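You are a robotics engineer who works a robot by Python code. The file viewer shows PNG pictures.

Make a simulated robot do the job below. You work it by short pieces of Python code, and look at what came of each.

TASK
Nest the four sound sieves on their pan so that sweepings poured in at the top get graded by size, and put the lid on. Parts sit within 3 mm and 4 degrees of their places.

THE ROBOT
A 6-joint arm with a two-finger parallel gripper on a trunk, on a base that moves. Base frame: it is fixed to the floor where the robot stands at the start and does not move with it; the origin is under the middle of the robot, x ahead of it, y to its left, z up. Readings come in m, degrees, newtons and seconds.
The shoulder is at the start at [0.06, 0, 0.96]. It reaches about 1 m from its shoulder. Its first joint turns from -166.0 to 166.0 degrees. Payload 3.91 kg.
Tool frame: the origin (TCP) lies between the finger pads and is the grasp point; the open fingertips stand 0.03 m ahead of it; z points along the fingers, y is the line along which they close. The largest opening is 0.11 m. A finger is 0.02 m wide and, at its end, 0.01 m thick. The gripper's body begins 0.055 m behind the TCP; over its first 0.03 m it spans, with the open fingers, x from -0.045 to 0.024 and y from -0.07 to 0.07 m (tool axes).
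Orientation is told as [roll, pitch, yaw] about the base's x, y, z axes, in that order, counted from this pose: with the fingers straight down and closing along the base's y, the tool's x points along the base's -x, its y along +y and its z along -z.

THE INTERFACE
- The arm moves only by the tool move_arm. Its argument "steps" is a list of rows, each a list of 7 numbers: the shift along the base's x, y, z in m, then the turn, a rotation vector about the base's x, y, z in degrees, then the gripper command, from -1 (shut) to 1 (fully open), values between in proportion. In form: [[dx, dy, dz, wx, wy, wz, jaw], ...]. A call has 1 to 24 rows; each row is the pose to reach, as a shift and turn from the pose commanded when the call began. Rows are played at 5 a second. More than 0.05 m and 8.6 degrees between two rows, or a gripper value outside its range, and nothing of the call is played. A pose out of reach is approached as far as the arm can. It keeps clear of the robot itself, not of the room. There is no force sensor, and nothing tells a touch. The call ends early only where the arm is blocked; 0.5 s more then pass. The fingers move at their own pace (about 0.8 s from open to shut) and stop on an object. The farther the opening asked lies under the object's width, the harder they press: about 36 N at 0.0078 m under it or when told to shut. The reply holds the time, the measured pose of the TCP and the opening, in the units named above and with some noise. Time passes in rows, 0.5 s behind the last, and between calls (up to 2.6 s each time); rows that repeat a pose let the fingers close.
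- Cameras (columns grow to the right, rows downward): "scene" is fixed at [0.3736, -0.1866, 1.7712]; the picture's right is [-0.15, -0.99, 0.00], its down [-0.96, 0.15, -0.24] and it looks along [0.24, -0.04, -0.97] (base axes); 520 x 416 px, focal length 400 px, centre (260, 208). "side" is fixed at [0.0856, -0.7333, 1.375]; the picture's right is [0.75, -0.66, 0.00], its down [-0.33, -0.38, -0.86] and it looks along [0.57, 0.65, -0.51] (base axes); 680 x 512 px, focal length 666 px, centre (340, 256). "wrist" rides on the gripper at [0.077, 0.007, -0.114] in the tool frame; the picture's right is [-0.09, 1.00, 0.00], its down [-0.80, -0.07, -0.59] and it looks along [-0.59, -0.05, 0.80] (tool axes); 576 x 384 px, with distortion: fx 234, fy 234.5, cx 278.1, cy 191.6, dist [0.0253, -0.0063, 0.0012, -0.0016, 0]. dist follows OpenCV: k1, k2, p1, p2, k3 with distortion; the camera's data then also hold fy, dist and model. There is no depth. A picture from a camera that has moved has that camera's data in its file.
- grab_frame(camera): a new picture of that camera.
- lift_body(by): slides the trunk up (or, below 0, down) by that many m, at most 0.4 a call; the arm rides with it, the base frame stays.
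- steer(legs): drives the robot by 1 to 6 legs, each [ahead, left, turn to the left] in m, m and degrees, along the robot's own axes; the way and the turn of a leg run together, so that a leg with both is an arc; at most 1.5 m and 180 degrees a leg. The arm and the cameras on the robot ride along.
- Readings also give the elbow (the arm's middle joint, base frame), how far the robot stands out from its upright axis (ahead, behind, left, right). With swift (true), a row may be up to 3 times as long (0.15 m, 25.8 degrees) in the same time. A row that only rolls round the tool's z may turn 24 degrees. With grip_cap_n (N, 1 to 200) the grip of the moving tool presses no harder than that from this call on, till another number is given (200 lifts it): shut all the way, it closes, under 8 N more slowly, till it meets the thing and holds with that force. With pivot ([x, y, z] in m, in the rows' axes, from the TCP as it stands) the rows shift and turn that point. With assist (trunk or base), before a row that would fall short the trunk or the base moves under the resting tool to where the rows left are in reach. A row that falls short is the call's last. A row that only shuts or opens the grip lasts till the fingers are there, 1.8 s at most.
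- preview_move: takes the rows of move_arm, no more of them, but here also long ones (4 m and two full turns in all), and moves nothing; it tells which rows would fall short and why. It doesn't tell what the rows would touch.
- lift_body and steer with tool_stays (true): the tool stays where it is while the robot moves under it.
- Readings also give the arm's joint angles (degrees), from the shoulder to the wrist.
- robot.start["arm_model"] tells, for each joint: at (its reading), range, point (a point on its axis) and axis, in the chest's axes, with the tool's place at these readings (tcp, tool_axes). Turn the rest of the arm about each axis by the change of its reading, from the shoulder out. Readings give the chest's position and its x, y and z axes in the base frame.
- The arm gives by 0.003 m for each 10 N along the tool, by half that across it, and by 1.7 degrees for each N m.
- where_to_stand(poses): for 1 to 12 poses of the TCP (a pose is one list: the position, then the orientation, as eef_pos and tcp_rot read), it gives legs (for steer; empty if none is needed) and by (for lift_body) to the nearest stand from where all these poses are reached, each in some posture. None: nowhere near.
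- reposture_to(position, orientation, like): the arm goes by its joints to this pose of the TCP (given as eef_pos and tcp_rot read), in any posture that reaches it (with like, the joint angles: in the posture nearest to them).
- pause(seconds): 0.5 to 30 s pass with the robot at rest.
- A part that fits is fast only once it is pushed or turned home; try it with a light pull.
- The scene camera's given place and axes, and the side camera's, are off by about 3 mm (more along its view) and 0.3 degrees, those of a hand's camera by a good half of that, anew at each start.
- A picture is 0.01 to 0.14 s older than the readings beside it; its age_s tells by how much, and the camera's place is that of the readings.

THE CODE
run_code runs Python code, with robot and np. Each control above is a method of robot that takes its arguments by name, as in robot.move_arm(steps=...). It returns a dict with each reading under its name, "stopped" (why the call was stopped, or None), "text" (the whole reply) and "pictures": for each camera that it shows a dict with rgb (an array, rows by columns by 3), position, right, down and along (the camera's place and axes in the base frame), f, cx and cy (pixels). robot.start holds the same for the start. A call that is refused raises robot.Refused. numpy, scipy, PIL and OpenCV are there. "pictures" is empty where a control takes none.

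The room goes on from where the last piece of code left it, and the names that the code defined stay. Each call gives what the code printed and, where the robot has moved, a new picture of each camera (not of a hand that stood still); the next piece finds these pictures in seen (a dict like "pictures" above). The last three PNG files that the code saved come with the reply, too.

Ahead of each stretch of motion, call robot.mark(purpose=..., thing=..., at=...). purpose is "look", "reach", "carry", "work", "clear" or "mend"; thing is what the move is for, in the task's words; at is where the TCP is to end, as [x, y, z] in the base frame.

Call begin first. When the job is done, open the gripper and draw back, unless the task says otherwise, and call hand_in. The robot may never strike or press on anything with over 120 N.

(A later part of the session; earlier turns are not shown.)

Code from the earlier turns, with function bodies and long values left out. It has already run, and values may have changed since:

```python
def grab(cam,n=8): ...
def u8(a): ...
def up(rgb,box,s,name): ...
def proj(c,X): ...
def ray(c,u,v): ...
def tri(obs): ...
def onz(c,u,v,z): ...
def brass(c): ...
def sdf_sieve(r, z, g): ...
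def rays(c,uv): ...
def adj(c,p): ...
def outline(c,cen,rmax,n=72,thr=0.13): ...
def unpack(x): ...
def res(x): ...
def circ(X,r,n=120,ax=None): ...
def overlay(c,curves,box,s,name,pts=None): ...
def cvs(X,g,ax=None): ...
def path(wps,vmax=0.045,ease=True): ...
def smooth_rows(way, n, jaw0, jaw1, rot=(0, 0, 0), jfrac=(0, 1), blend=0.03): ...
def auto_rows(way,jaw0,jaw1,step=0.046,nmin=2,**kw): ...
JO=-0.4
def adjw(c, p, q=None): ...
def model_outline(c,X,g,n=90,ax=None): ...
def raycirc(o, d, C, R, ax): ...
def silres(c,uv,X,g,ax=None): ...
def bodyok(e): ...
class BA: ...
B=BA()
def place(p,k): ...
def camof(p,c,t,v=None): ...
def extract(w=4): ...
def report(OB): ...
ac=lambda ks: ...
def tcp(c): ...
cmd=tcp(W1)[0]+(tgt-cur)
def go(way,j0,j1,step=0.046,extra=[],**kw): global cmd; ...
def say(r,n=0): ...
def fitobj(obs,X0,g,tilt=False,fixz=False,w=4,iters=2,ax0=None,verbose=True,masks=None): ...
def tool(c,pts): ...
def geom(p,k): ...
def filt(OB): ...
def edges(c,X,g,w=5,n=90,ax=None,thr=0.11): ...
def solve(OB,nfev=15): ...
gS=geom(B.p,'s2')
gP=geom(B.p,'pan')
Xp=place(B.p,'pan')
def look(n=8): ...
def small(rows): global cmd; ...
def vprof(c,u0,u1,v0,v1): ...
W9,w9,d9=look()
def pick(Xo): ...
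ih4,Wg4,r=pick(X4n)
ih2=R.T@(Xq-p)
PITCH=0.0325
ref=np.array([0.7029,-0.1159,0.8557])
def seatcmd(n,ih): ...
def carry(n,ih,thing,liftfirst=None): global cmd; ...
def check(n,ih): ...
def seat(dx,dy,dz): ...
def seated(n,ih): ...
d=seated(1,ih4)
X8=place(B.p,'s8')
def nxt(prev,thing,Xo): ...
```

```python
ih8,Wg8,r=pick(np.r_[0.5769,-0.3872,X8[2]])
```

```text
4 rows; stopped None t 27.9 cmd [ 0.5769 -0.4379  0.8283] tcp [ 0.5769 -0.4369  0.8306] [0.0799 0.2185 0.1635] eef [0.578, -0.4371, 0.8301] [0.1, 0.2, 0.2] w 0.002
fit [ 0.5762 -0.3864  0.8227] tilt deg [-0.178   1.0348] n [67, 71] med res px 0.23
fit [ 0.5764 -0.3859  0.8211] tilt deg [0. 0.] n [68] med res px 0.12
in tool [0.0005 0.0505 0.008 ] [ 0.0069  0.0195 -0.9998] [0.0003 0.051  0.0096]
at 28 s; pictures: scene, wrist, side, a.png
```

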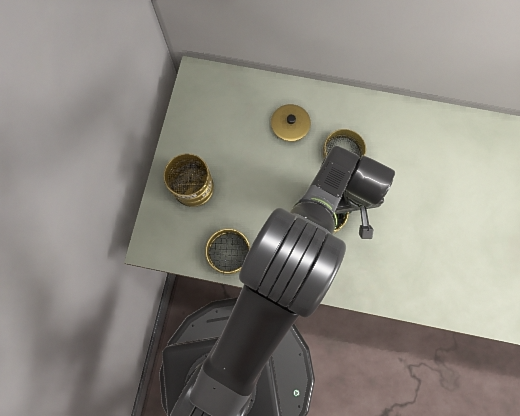

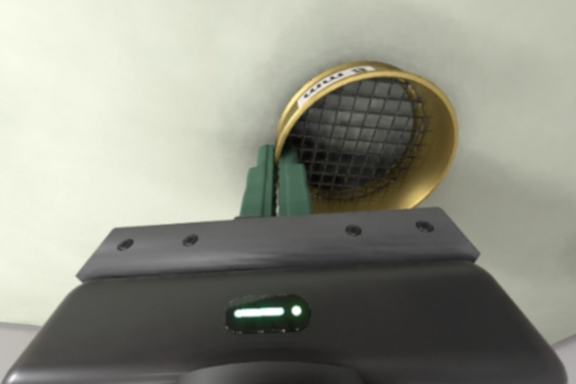

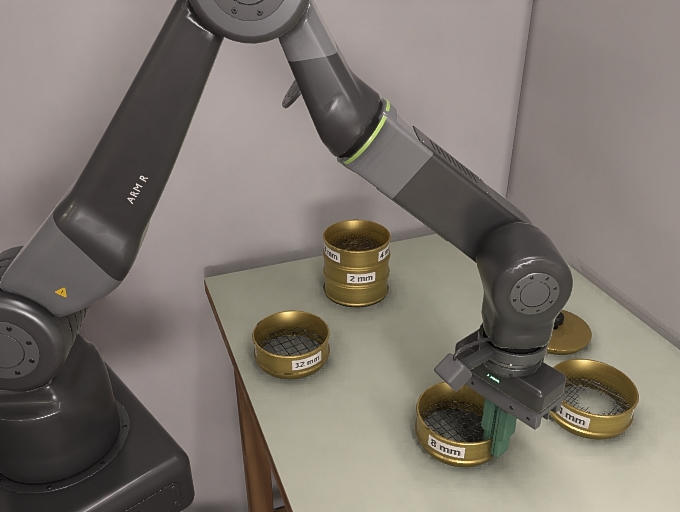

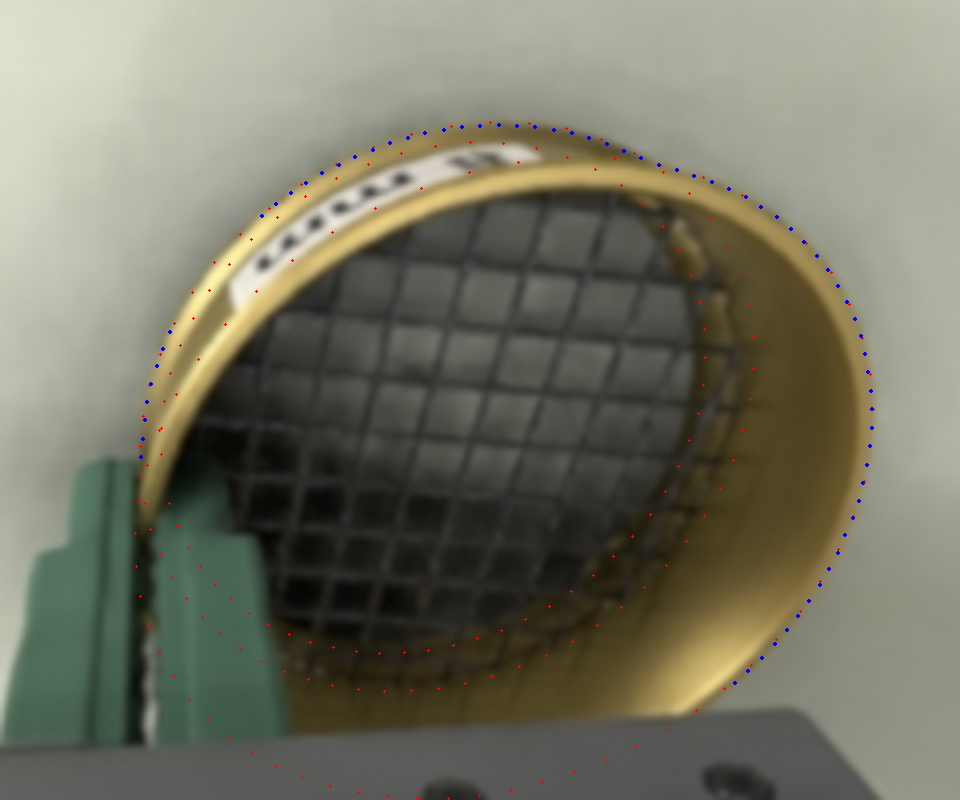

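```python
sc8=carry(2,ih8,'8 mm sieve',[cmd+[0,0,0.05],np.array([0.65,-0.25,0.962])])
o=check(2,ih8)
Wn,w,d=look()
print('in-hand image change',np.abs(Wn['rgb']-Wg8['rgb'])[66:110,300:400].mean())
fitobj([(w,'W'),(d,'D')],o[0],gS,tilt=True,masks=[lambda e:e[:,0]>390,lambda e:(e[:,1]<proj(d,o[0])[0,1]+20)&(e[:,0]<364)])
```

```text
14 rows; stopped None t 31.8 cmd [ 0.7025 -0.116   0.9345] tcp [ 0.701  -0.1159  0.9356] [-0.1528  0.2017 -0.0349] eef [0.701, -0.115, 0.9347] [-0.1, 0.2, 0.1] w 0.002
fit [ 0.7006 -0.0653  0.9259] tilt deg [0. 0.] n [40] med res px 0.07
fit [ 0.702  -0.0655  0.8154] tilt deg [0. 0.] n [33] med res px 0.06
fit [ 0.7013 -0.0647  0.9259] tilt deg [0. 0.] n [32] med res px 0.12
held [ 0.7007 -0.0649  0.9259] pan-held (wrist) [ 0.0014 -0.0007] pan-held (FK) [ 0.0012 -0.0001] (side) [ 0.0005 -0.0003] gap 0.004291328209742096
in-hand image change 23.84027462121212
fit [ 0.7003 -0.0658  0.9275] tilt deg [0.1363 1.1547] n [39, 39] med res px 0.09
at 32 s; pictures: scene, wrist, side, a.png, c.png
```

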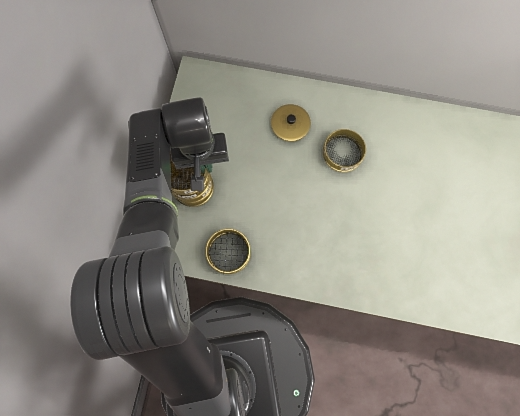

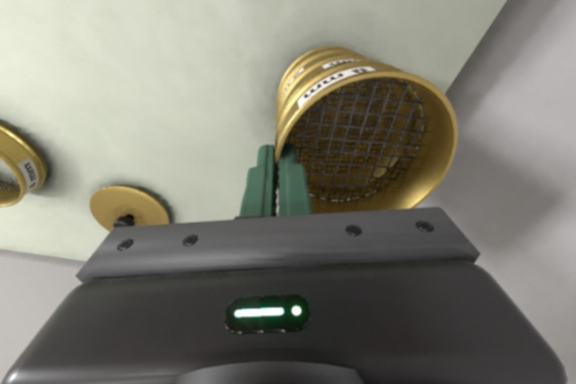

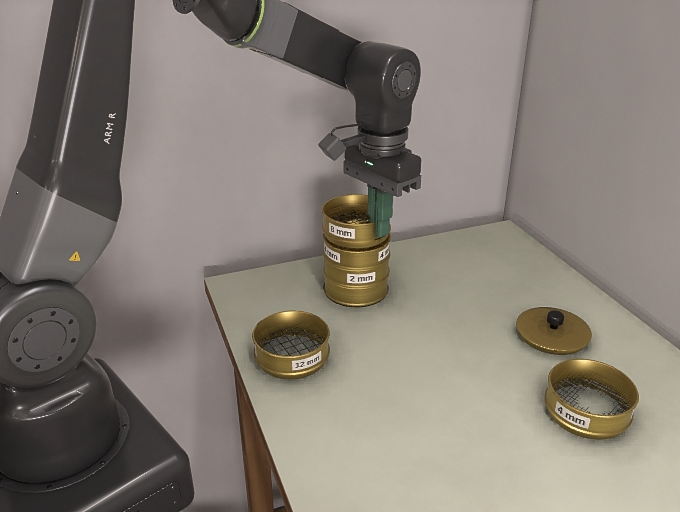

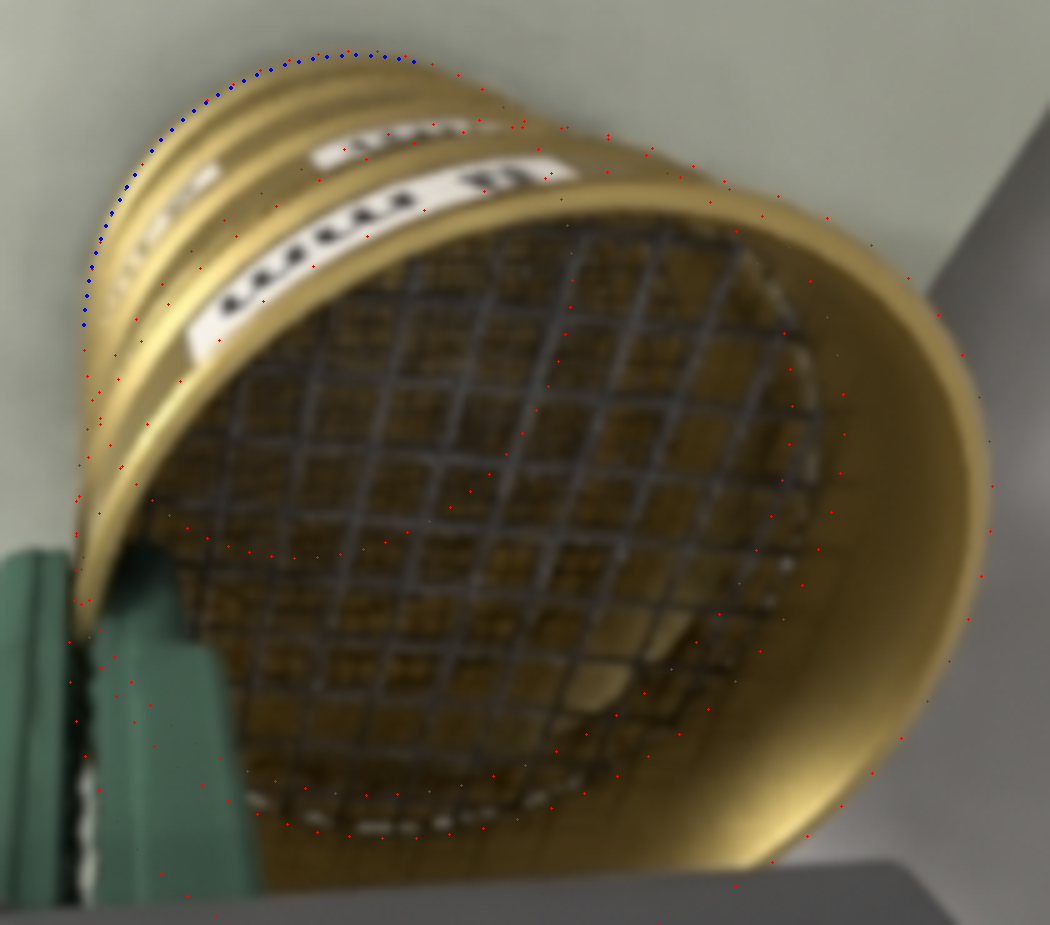

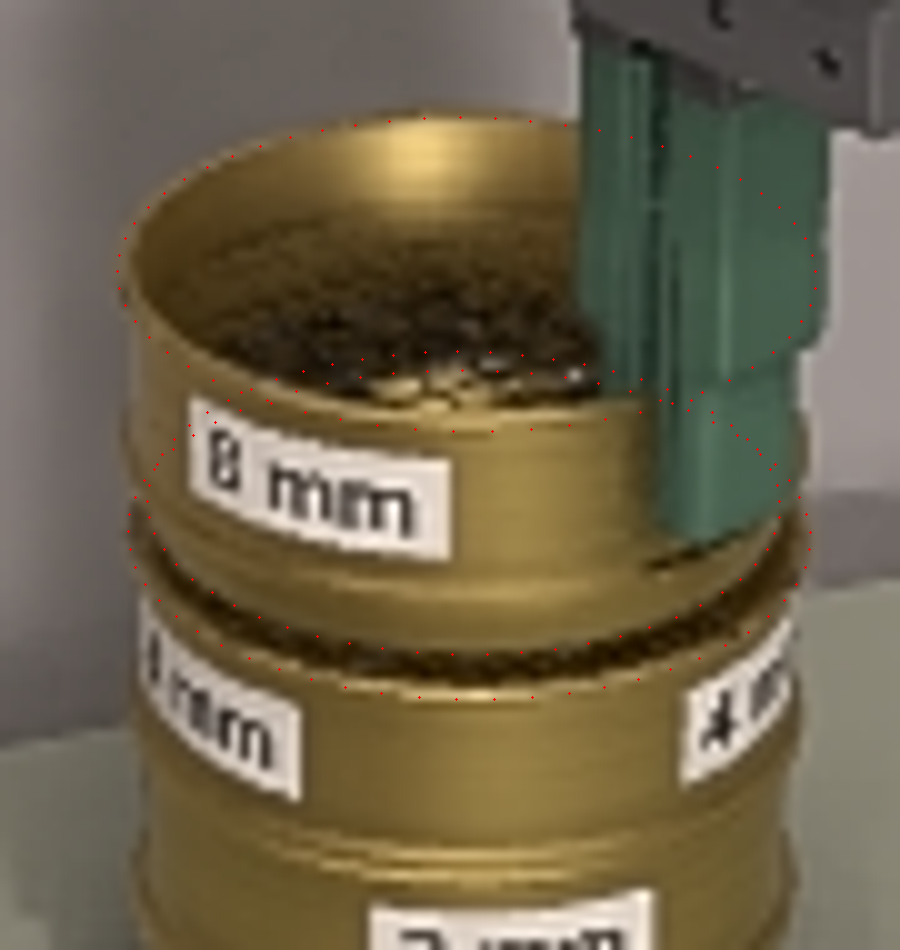

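```python
r=seat(0.0006,0.0002,-0.0142); d=seated(2,ih8)
X12=place(B.p,'s12'); fitobj([(d,'D')],X12,gS,fixz=True)
```

```text
4 rows; stopped None t 33.1 cmd [ 0.7031 -0.1158  0.9203] tcp [ 0.703  -0.1164  0.9213] [-0.0314  0.2842  0.0079] eef [0.7031, -0.1148, 0.9207] [0.0, 0.2, 0.1] w 0.002
held [ 0.7026 -0.0654  0.9117] rim z by side 0.9120877159074472 expected 0.9128524683460251
fit [ 0.518  -0.1329  0.8213] tilt deg [0. 0.] n [118] med res px 0.12
at 33 s; pictures: scene, wrist, side, c.png
```

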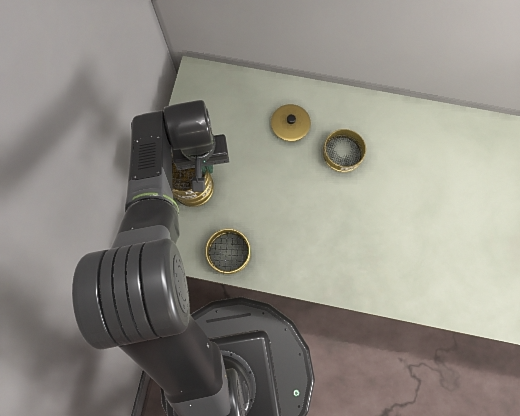

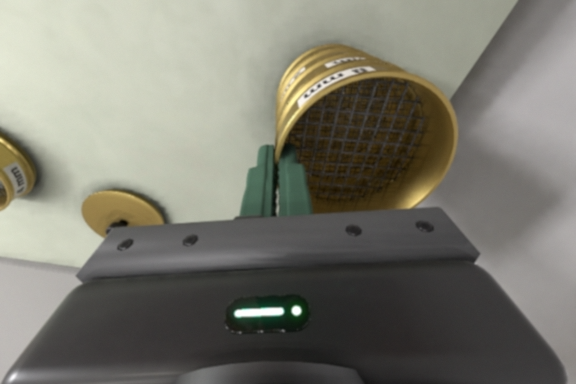

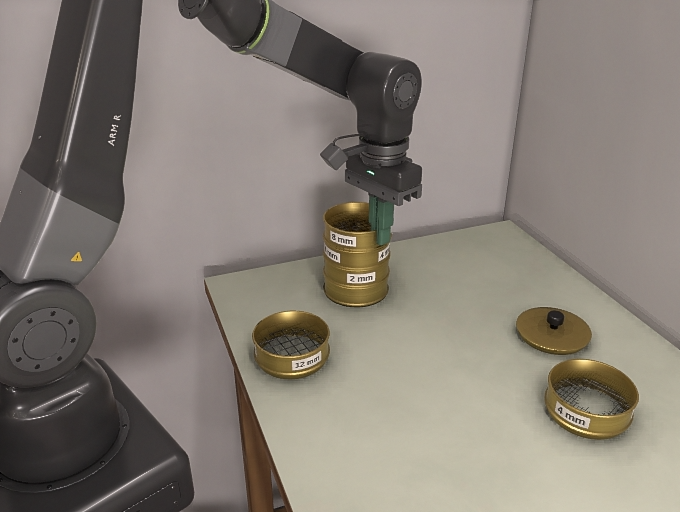

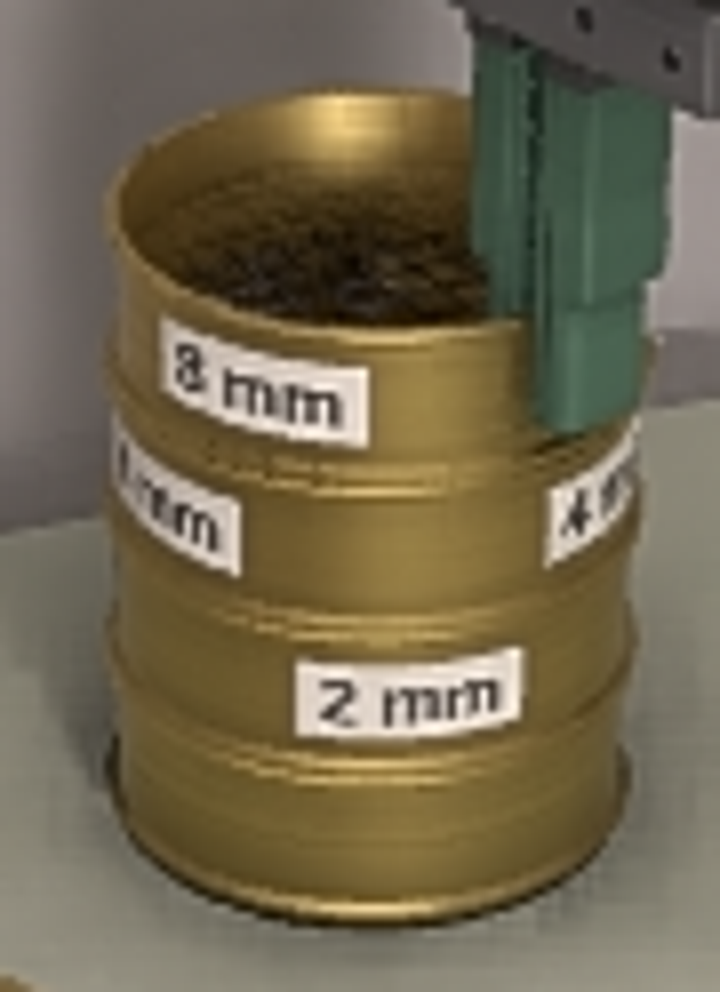

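```python
X12n=nxt('8 mm sieve','12 mm sieve',X12)
```

```text
1 rows; stopped None t 33.8 cmd [ 0.7031 -0.1158  0.9203] tcp [ 0.7031 -0.1156  0.9214] [-0.0223  0.3159  0.0749] eef [0.7028, -0.1139, 0.9199] [0.0, 0.3, 0.1] w 0.033
8 rows; stopped None t 36.5 cmd [ 0.5177 -0.1834  0.8683] tcp [ 0.5185 -0.1843  0.869 ] [-0.0769  0.2483  0.0836] eef [0.5185, -0.1831, 0.868] [0.0, 0.3, 0.1] w 0.033
fit [ 0.5174 -0.1343  0.8213] tilt deg [0. 0.] n [95] med res px 0.2
fit [ 0.518  -0.1328  0.8213] tilt deg [0. 0.] n [86] med res px 0.13
at 37 s; pictures: scene, wrist, side, a.png, c.png
```

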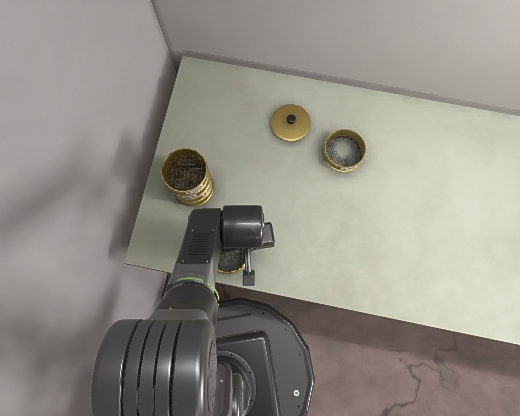

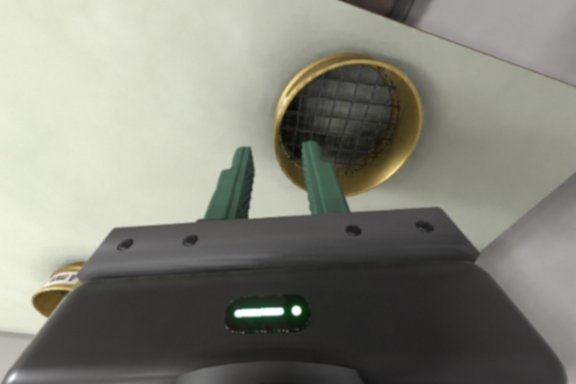

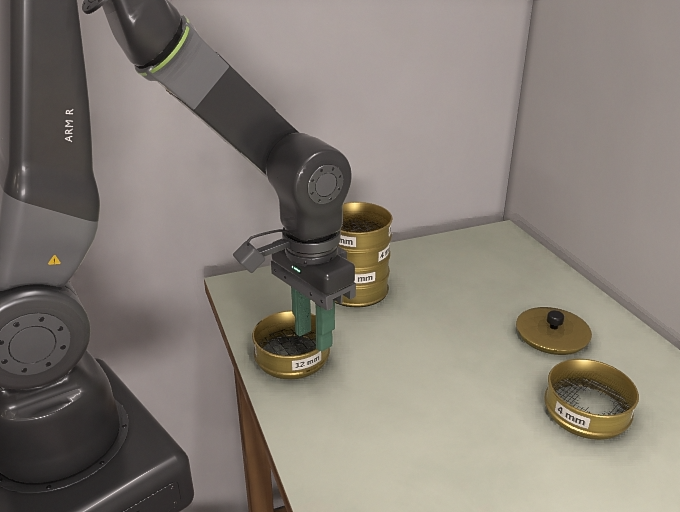

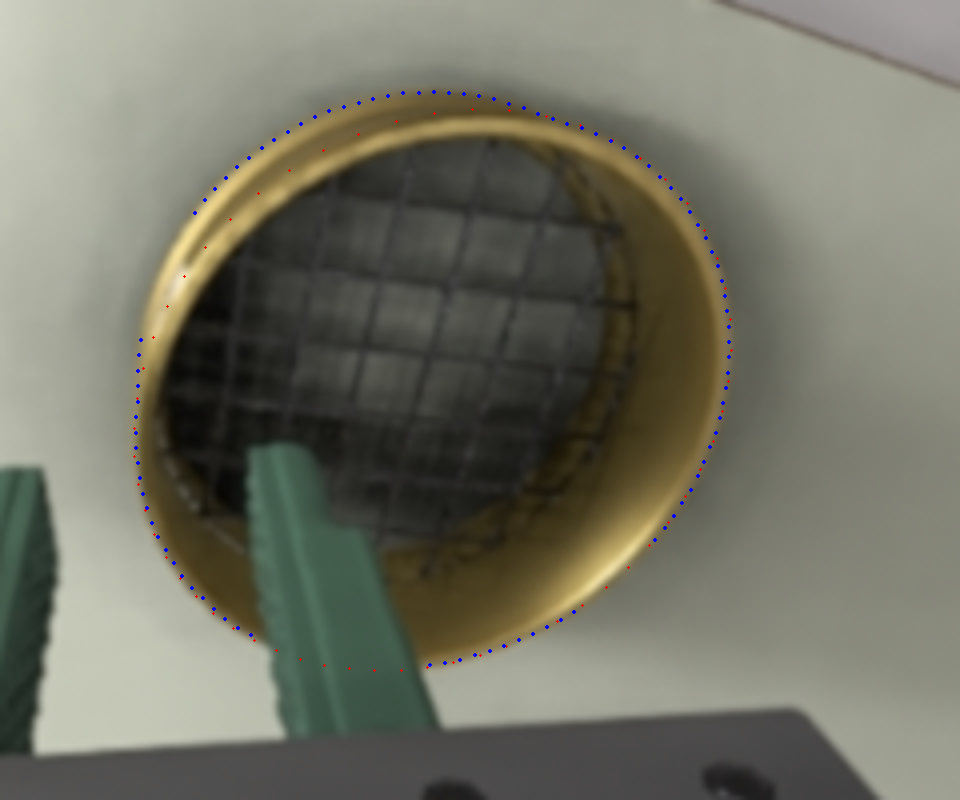

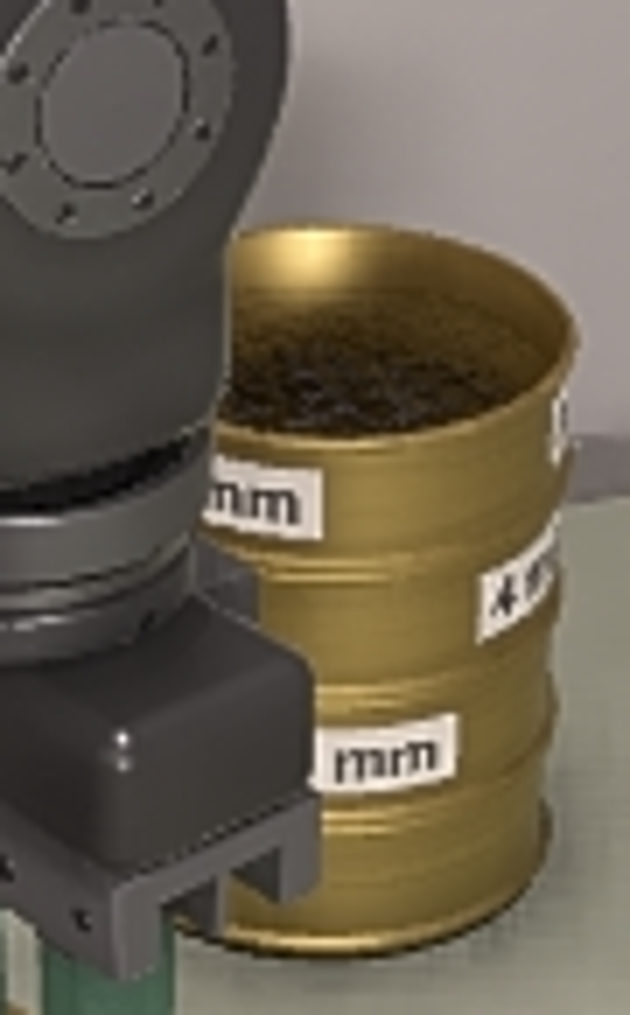

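```python
ih12,Wg12,r=pick(np.r_[0.5176,-0.1333,X12[2]])
```

```text
4 rows; stopped None t 38.2 cmd [ 0.5176 -0.184   0.8283] tcp [ 0.5168 -0.1826  0.8292] [-0.1232 -0.1601  0.1066] eef [0.5183, -0.1815, 0.8288] [0.0, -0.2, 0.0] w 0.0015
fit [ 0.5166 -0.1323  0.8224] tilt deg [1.9894 0.2572] n [66, 76] med res px 0.18
fit [ 0.5157 -0.1316  0.8213] tilt deg [0. 0.] n [68] med res px 0.13
in tool [0.0002 0.0504 0.0067] [-0.0375  0.0023 -0.9993] [0.0011 0.051  0.0078]
at 38 s; pictures: scene, wrist, side, a.png
```

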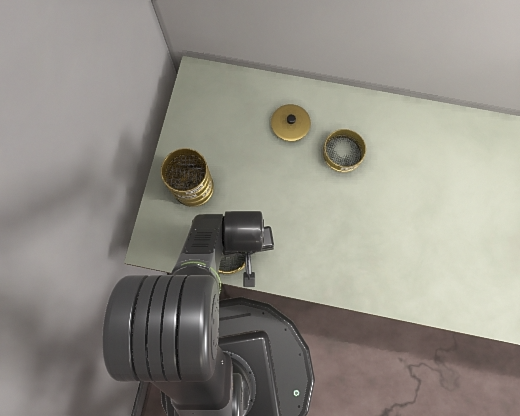

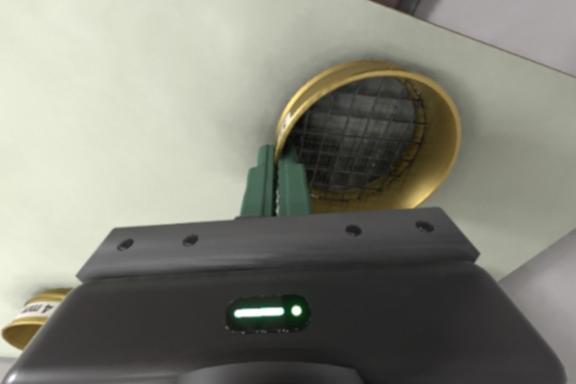

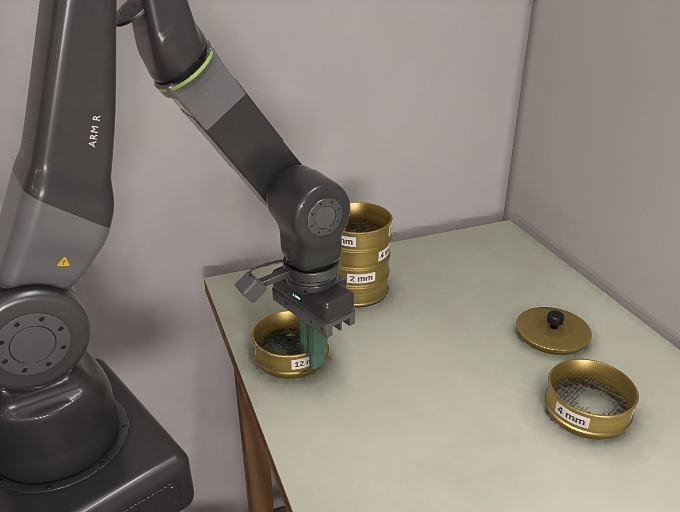

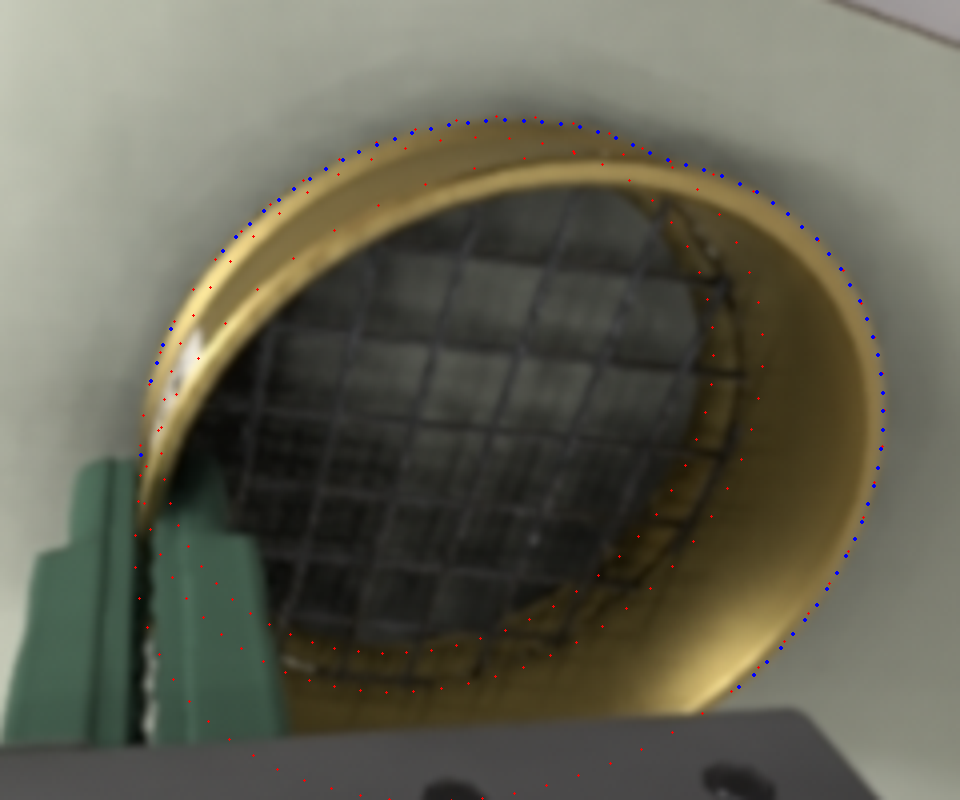

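```python
sc12=carry(3,ih12,'12 mm sieve',[cmd+[0,0,0.06],np.array([0.56,-0.168,0.995])])
o=check(3,ih12)
Wn,w,d=look()
fitobj([(w,'W'),(d,'D')],o[0],gS,tilt=True,masks=[lambda e:e[:,0]>390,lambda e:(e[:,1]<proj(d,o[0])[0,1]+20)&(e[:,0]<364)])
fitobj([(camof(B.p,Wg12,'W'),'W')],np.r_[0.5157,-0.1316,0.8213],gS,tilt=True)
fitobj([(camof(B.p,Wg4,'W'),'W')],np.r_[0.8805,-0.2127,0.8221],gS,tilt=True)
```

```text
12 rows; stopped None t 41.6 cmd [ 0.7032 -0.116   0.9652] tcp [ 0.7018 -0.1152  0.9666] [-0.2319 -0.1819  0.0659] eef [0.7026, -0.1138, 0.966] [-0.2, -0.2, 0.1] w 0.0014
fit [ 0.7003 -0.0649  0.9585] tilt deg [0. 0.] n [40] med res px 0.09
fit [ 0.7013 -0.0655  0.8154] tilt deg [0. 0.] n [41] med res px 0.06
fit [ 0.7016 -0.0649  0.9585] tilt deg [0. 0.] n [31] med res px 0.11
held [ 0.7006 -0.0642  0.9585] pan-held (wrist) [ 0.0006 -0.0013] pan-held (FK) [ 0.0012 -0.0007] (side) [ 0.0003 -0.0001] gap 0.004417535903353476
fit [ 0.7002 -0.0652  0.9601] tilt deg [0.083  1.4966] n [40, 33] med res px 0.15
fit [ 0.5155 -0.1315  0.8217] tilt deg [-0.589   0.7692] n [68] med res px 0.08
fit [ 0.8804 -0.2128  0.822 ] tilt deg [-0.4005 -0.2504] n [67] med res px 0.05
at 42 s; pictures: scene, wrist, side, a.png, c.png
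```

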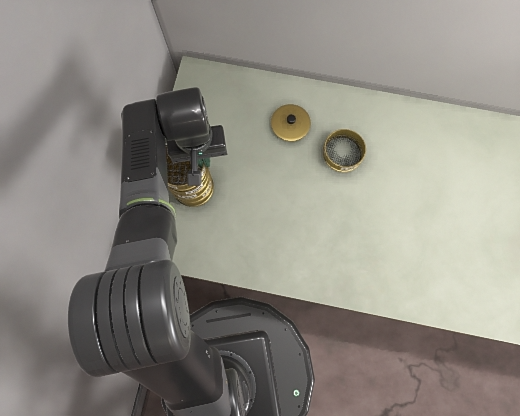

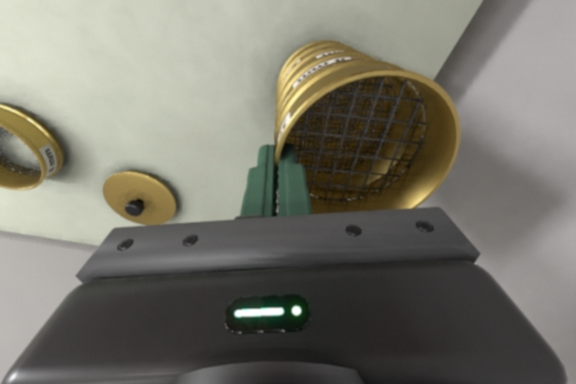

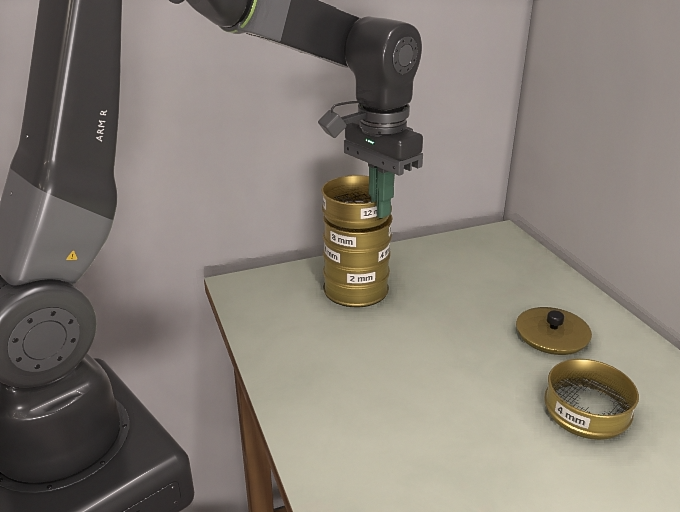

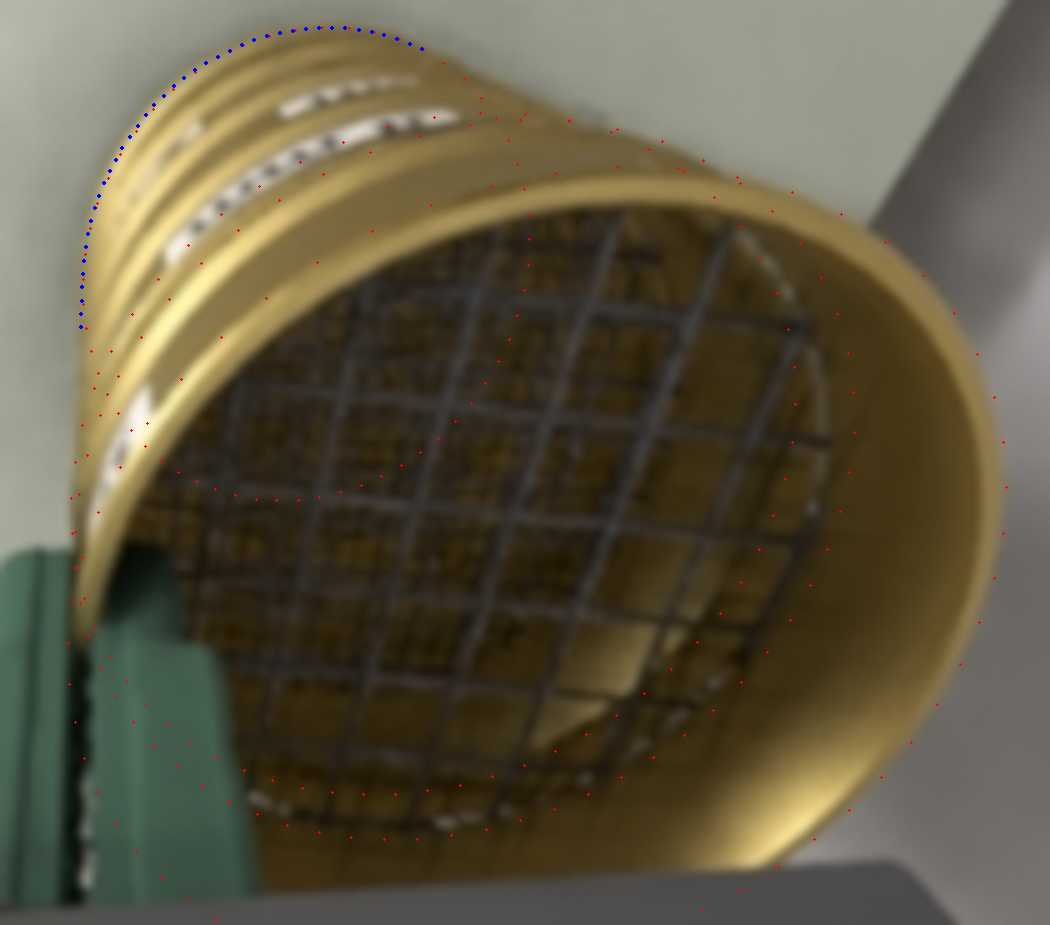

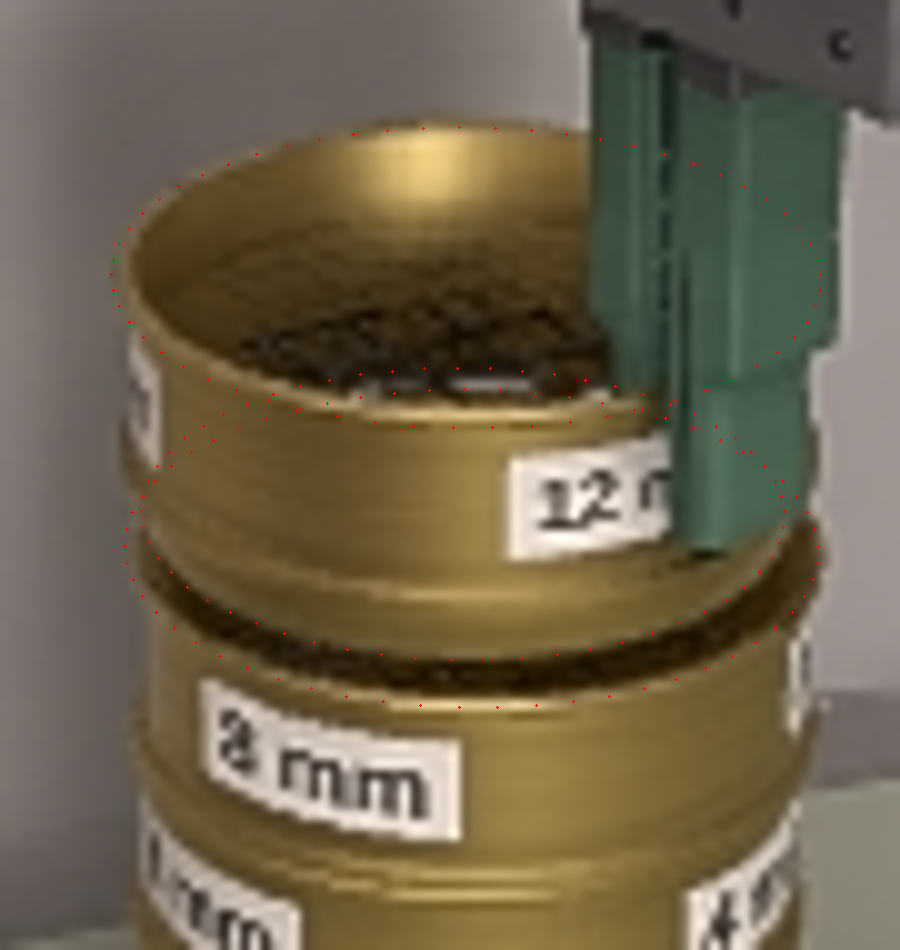

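```python
r=seat(0.0009,-0.0005,-0.0145); d=seated(3,ih12)
gL=geom(B.p,'lid'); XL=place(B.p,'lid'); print(gL,XL); fitobj([(d,'D')],XL,gL,fixz=True)
w9=camof(B.p,W9,'W'); wg=camof(B.p,Wg4,'W')
XLn,_,E=fitobj([(w9,'W'),(wg,'W')],XL,gL)
kn=[circ(np.r_[XLn[:2],z],0.0115,40) for z in (XLn[2]+0.012,XLn[2]+0.024)]
overlay(wg,cvs(XLn,gL)[:1]+kn,(30,0,240,190),5,'a.png',E[1])
overlay(d,cvs(XLn,gL)[::2]+kn,(510,295,600,360),12,'b.png')
```

```text
4 rows; stopped None t 42.6 cmd [ 0.7041 -0.1165  0.9507] tcp [ 0.7022 -0.1155  0.9517] [-0.0587 -0.0538  0.0031] eef [0.7035, -0.1144, 0.9507] [-0.1, -0.1, 0.1] w 0.0014
held [ 0.7011 -0.0645  0.9438] rim z by side 0.9437927988150805 expected 0.945352468346025
{'R': np.float64(0.053973577466421216), 'b': 0.001, 'Rw': 0.04, 'hb': 0.001, 'Rb': 0.04, 'H': np.float64(0.01033489643508651), 'Rs': np.float64(0.048756471112169165)} [ 0.8387 -0.3448  0.7904]
fit [ 0.8387 -0.345   0.7904] tilt deg [0. 0.] n [119] med res px 0.09
fit [ 0.8389 -0.3454  0.7914] tilt deg [0. 0.] n [84, 83] med res px 0.26
at 43 s; pictures: scene, wrist, side, c.png, a.png, b.png
```

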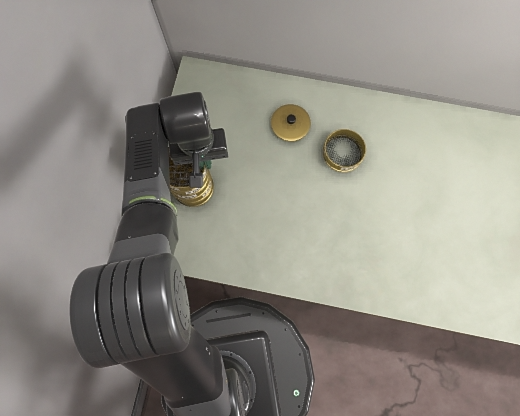

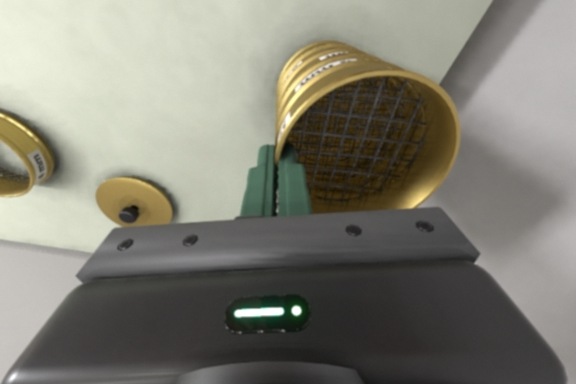

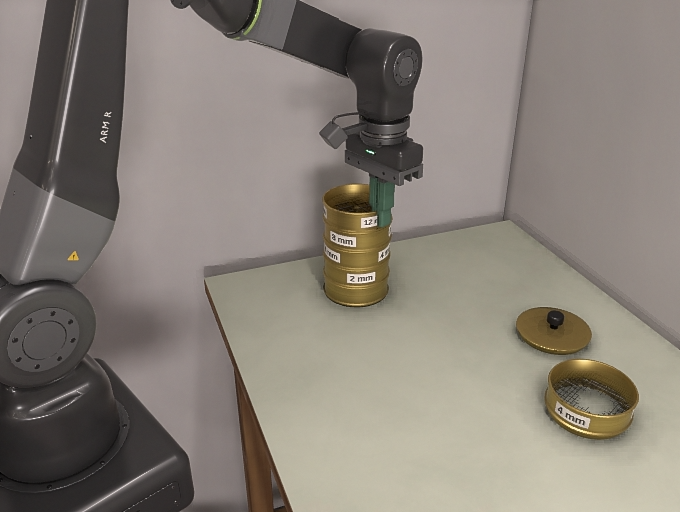

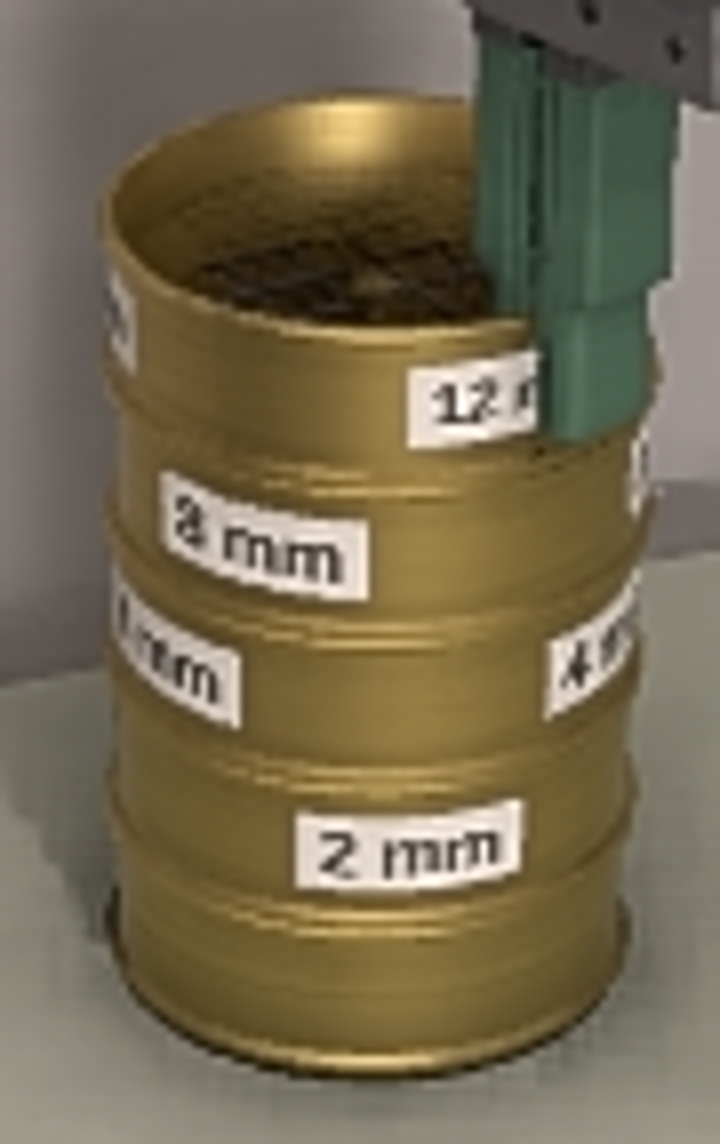

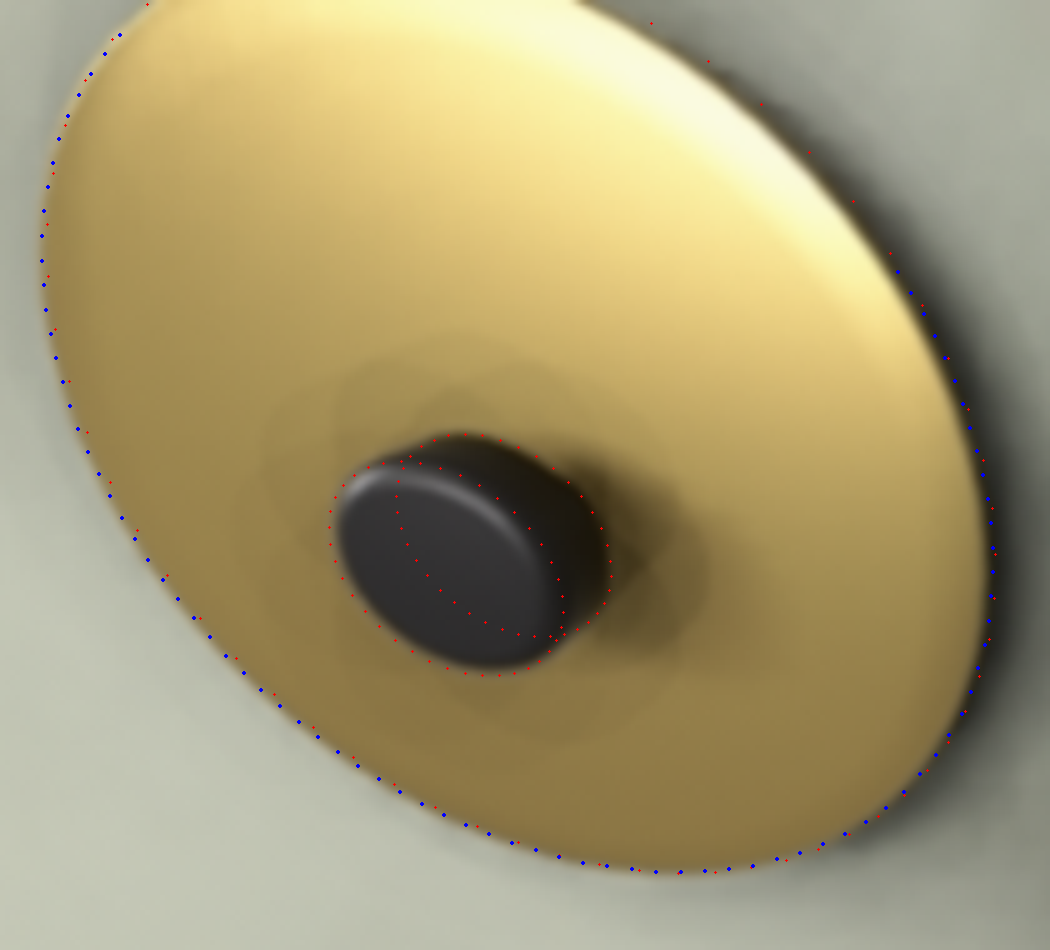

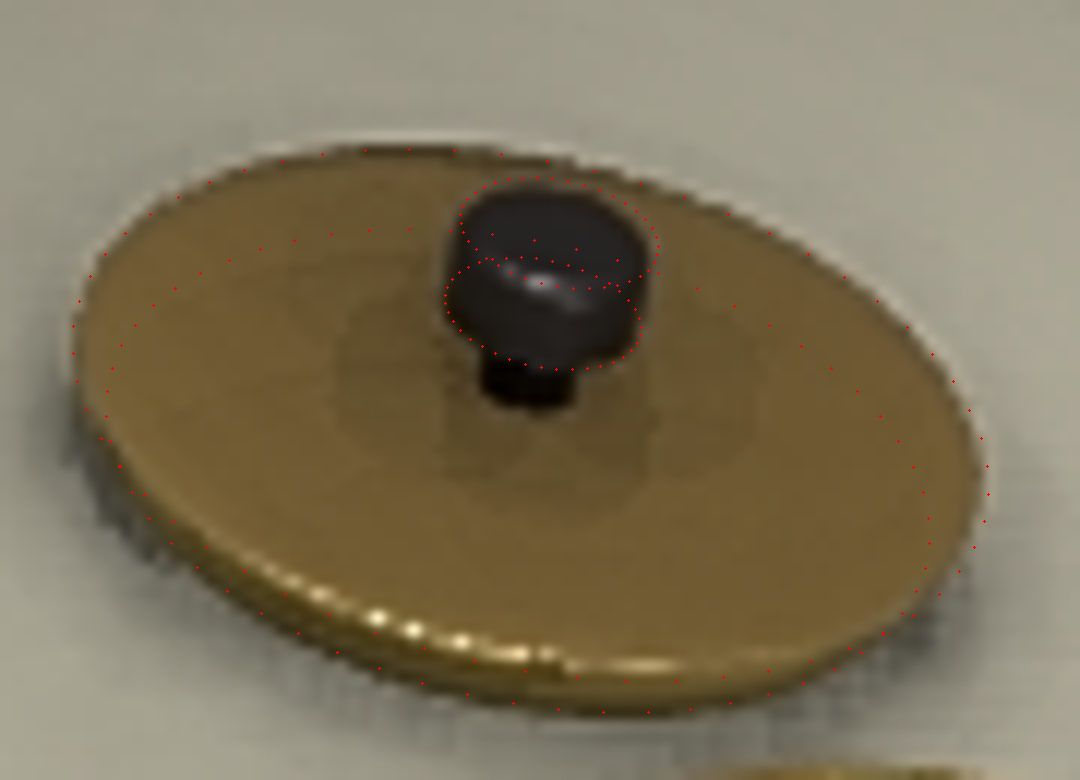

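```python
robot.mark(purpose='clear',thing='12 mm sieve',at=[float(a) for a in cmd+[0,0,0.045]])
small([[0,0,0,0,0,0,JO]])
gl=np.array([0.8388,-0.3452,0.8245]); JL=-0.15
robot.mark(purpose='reach',thing='lid',at=[float(a) for a in gl])
u=(gl-cmd)*[1,1,0]; u/=np.linalg.norm(u)
r=go([cmd+[0,0,0.055],cmd+[0,0,0.055]+u*0.05,gl+[0,0,0.08]-u*0.01,gl+[0,0,0.04]],JO,JL,step=0.045,blend=0.022,jfrac=(0.3,0.8))
Wn,w,d=look(); Sn=camof(B.p,grab('scene',8),'S')
XLn,_,E=fitobj([(w,'W')],np.r_[0.8388,-0.3452,0.791],gL,fixz=True)
Xtop,axt,Et=fitobj([(d,'D'),(Sn,'S')],np.r_[Xp[:2],0.944],gS,masks=[lambda e:e[:,1]<208,lambda e:e[:,1]<proj(Sn,np.r_[Xp[:2],0.944])[0,1]+3])
Dtop=d
overlay(w,cvs(XLn,gL)[:1],(170,20,400,230),4,'a.png',E[0])
overlay(d,cvs(Xtop,gS)[:1],(310,170,400,315),7,'c.png',Et[0])
overlay(Sn,cvs(Xtop,gS)[:1],(145,130,230,215),8,'b.png',Et[1])
```

```text
1 rows; stopped None t 43.4 cmd [ 0.7041 -0.1165  0.9507] tcp [ 0.7029 -0.1159  0.9512] [ 0.002  -0.0477  0.0427] eef [0.7027, -0.115, 0.9506] [0.0, -0.1, 0.1] w 0.0324
11 rows; stopped None t 46.8 cmd [ 0.8388 -0.3452  0.8645] tcp [ 0.8382 -0.344   0.8649] [ 0.0054 -0.1761  0.1318] eef [0.8388, -0.3421, 0.8649] [0.0, -0.2, 0.2] w 0.0465
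fit [ 0.8381 -0.3453  0.791 ] tilt deg [0. 0.] n [80] med res px 0.43
fit [ 0.7014 -0.0622  0.9437] tilt deg [0. 0.] n [58, 54] med res px 0.13
at 47 s; pictures: scene, wrist, side, a.png, c.png, b.png
```

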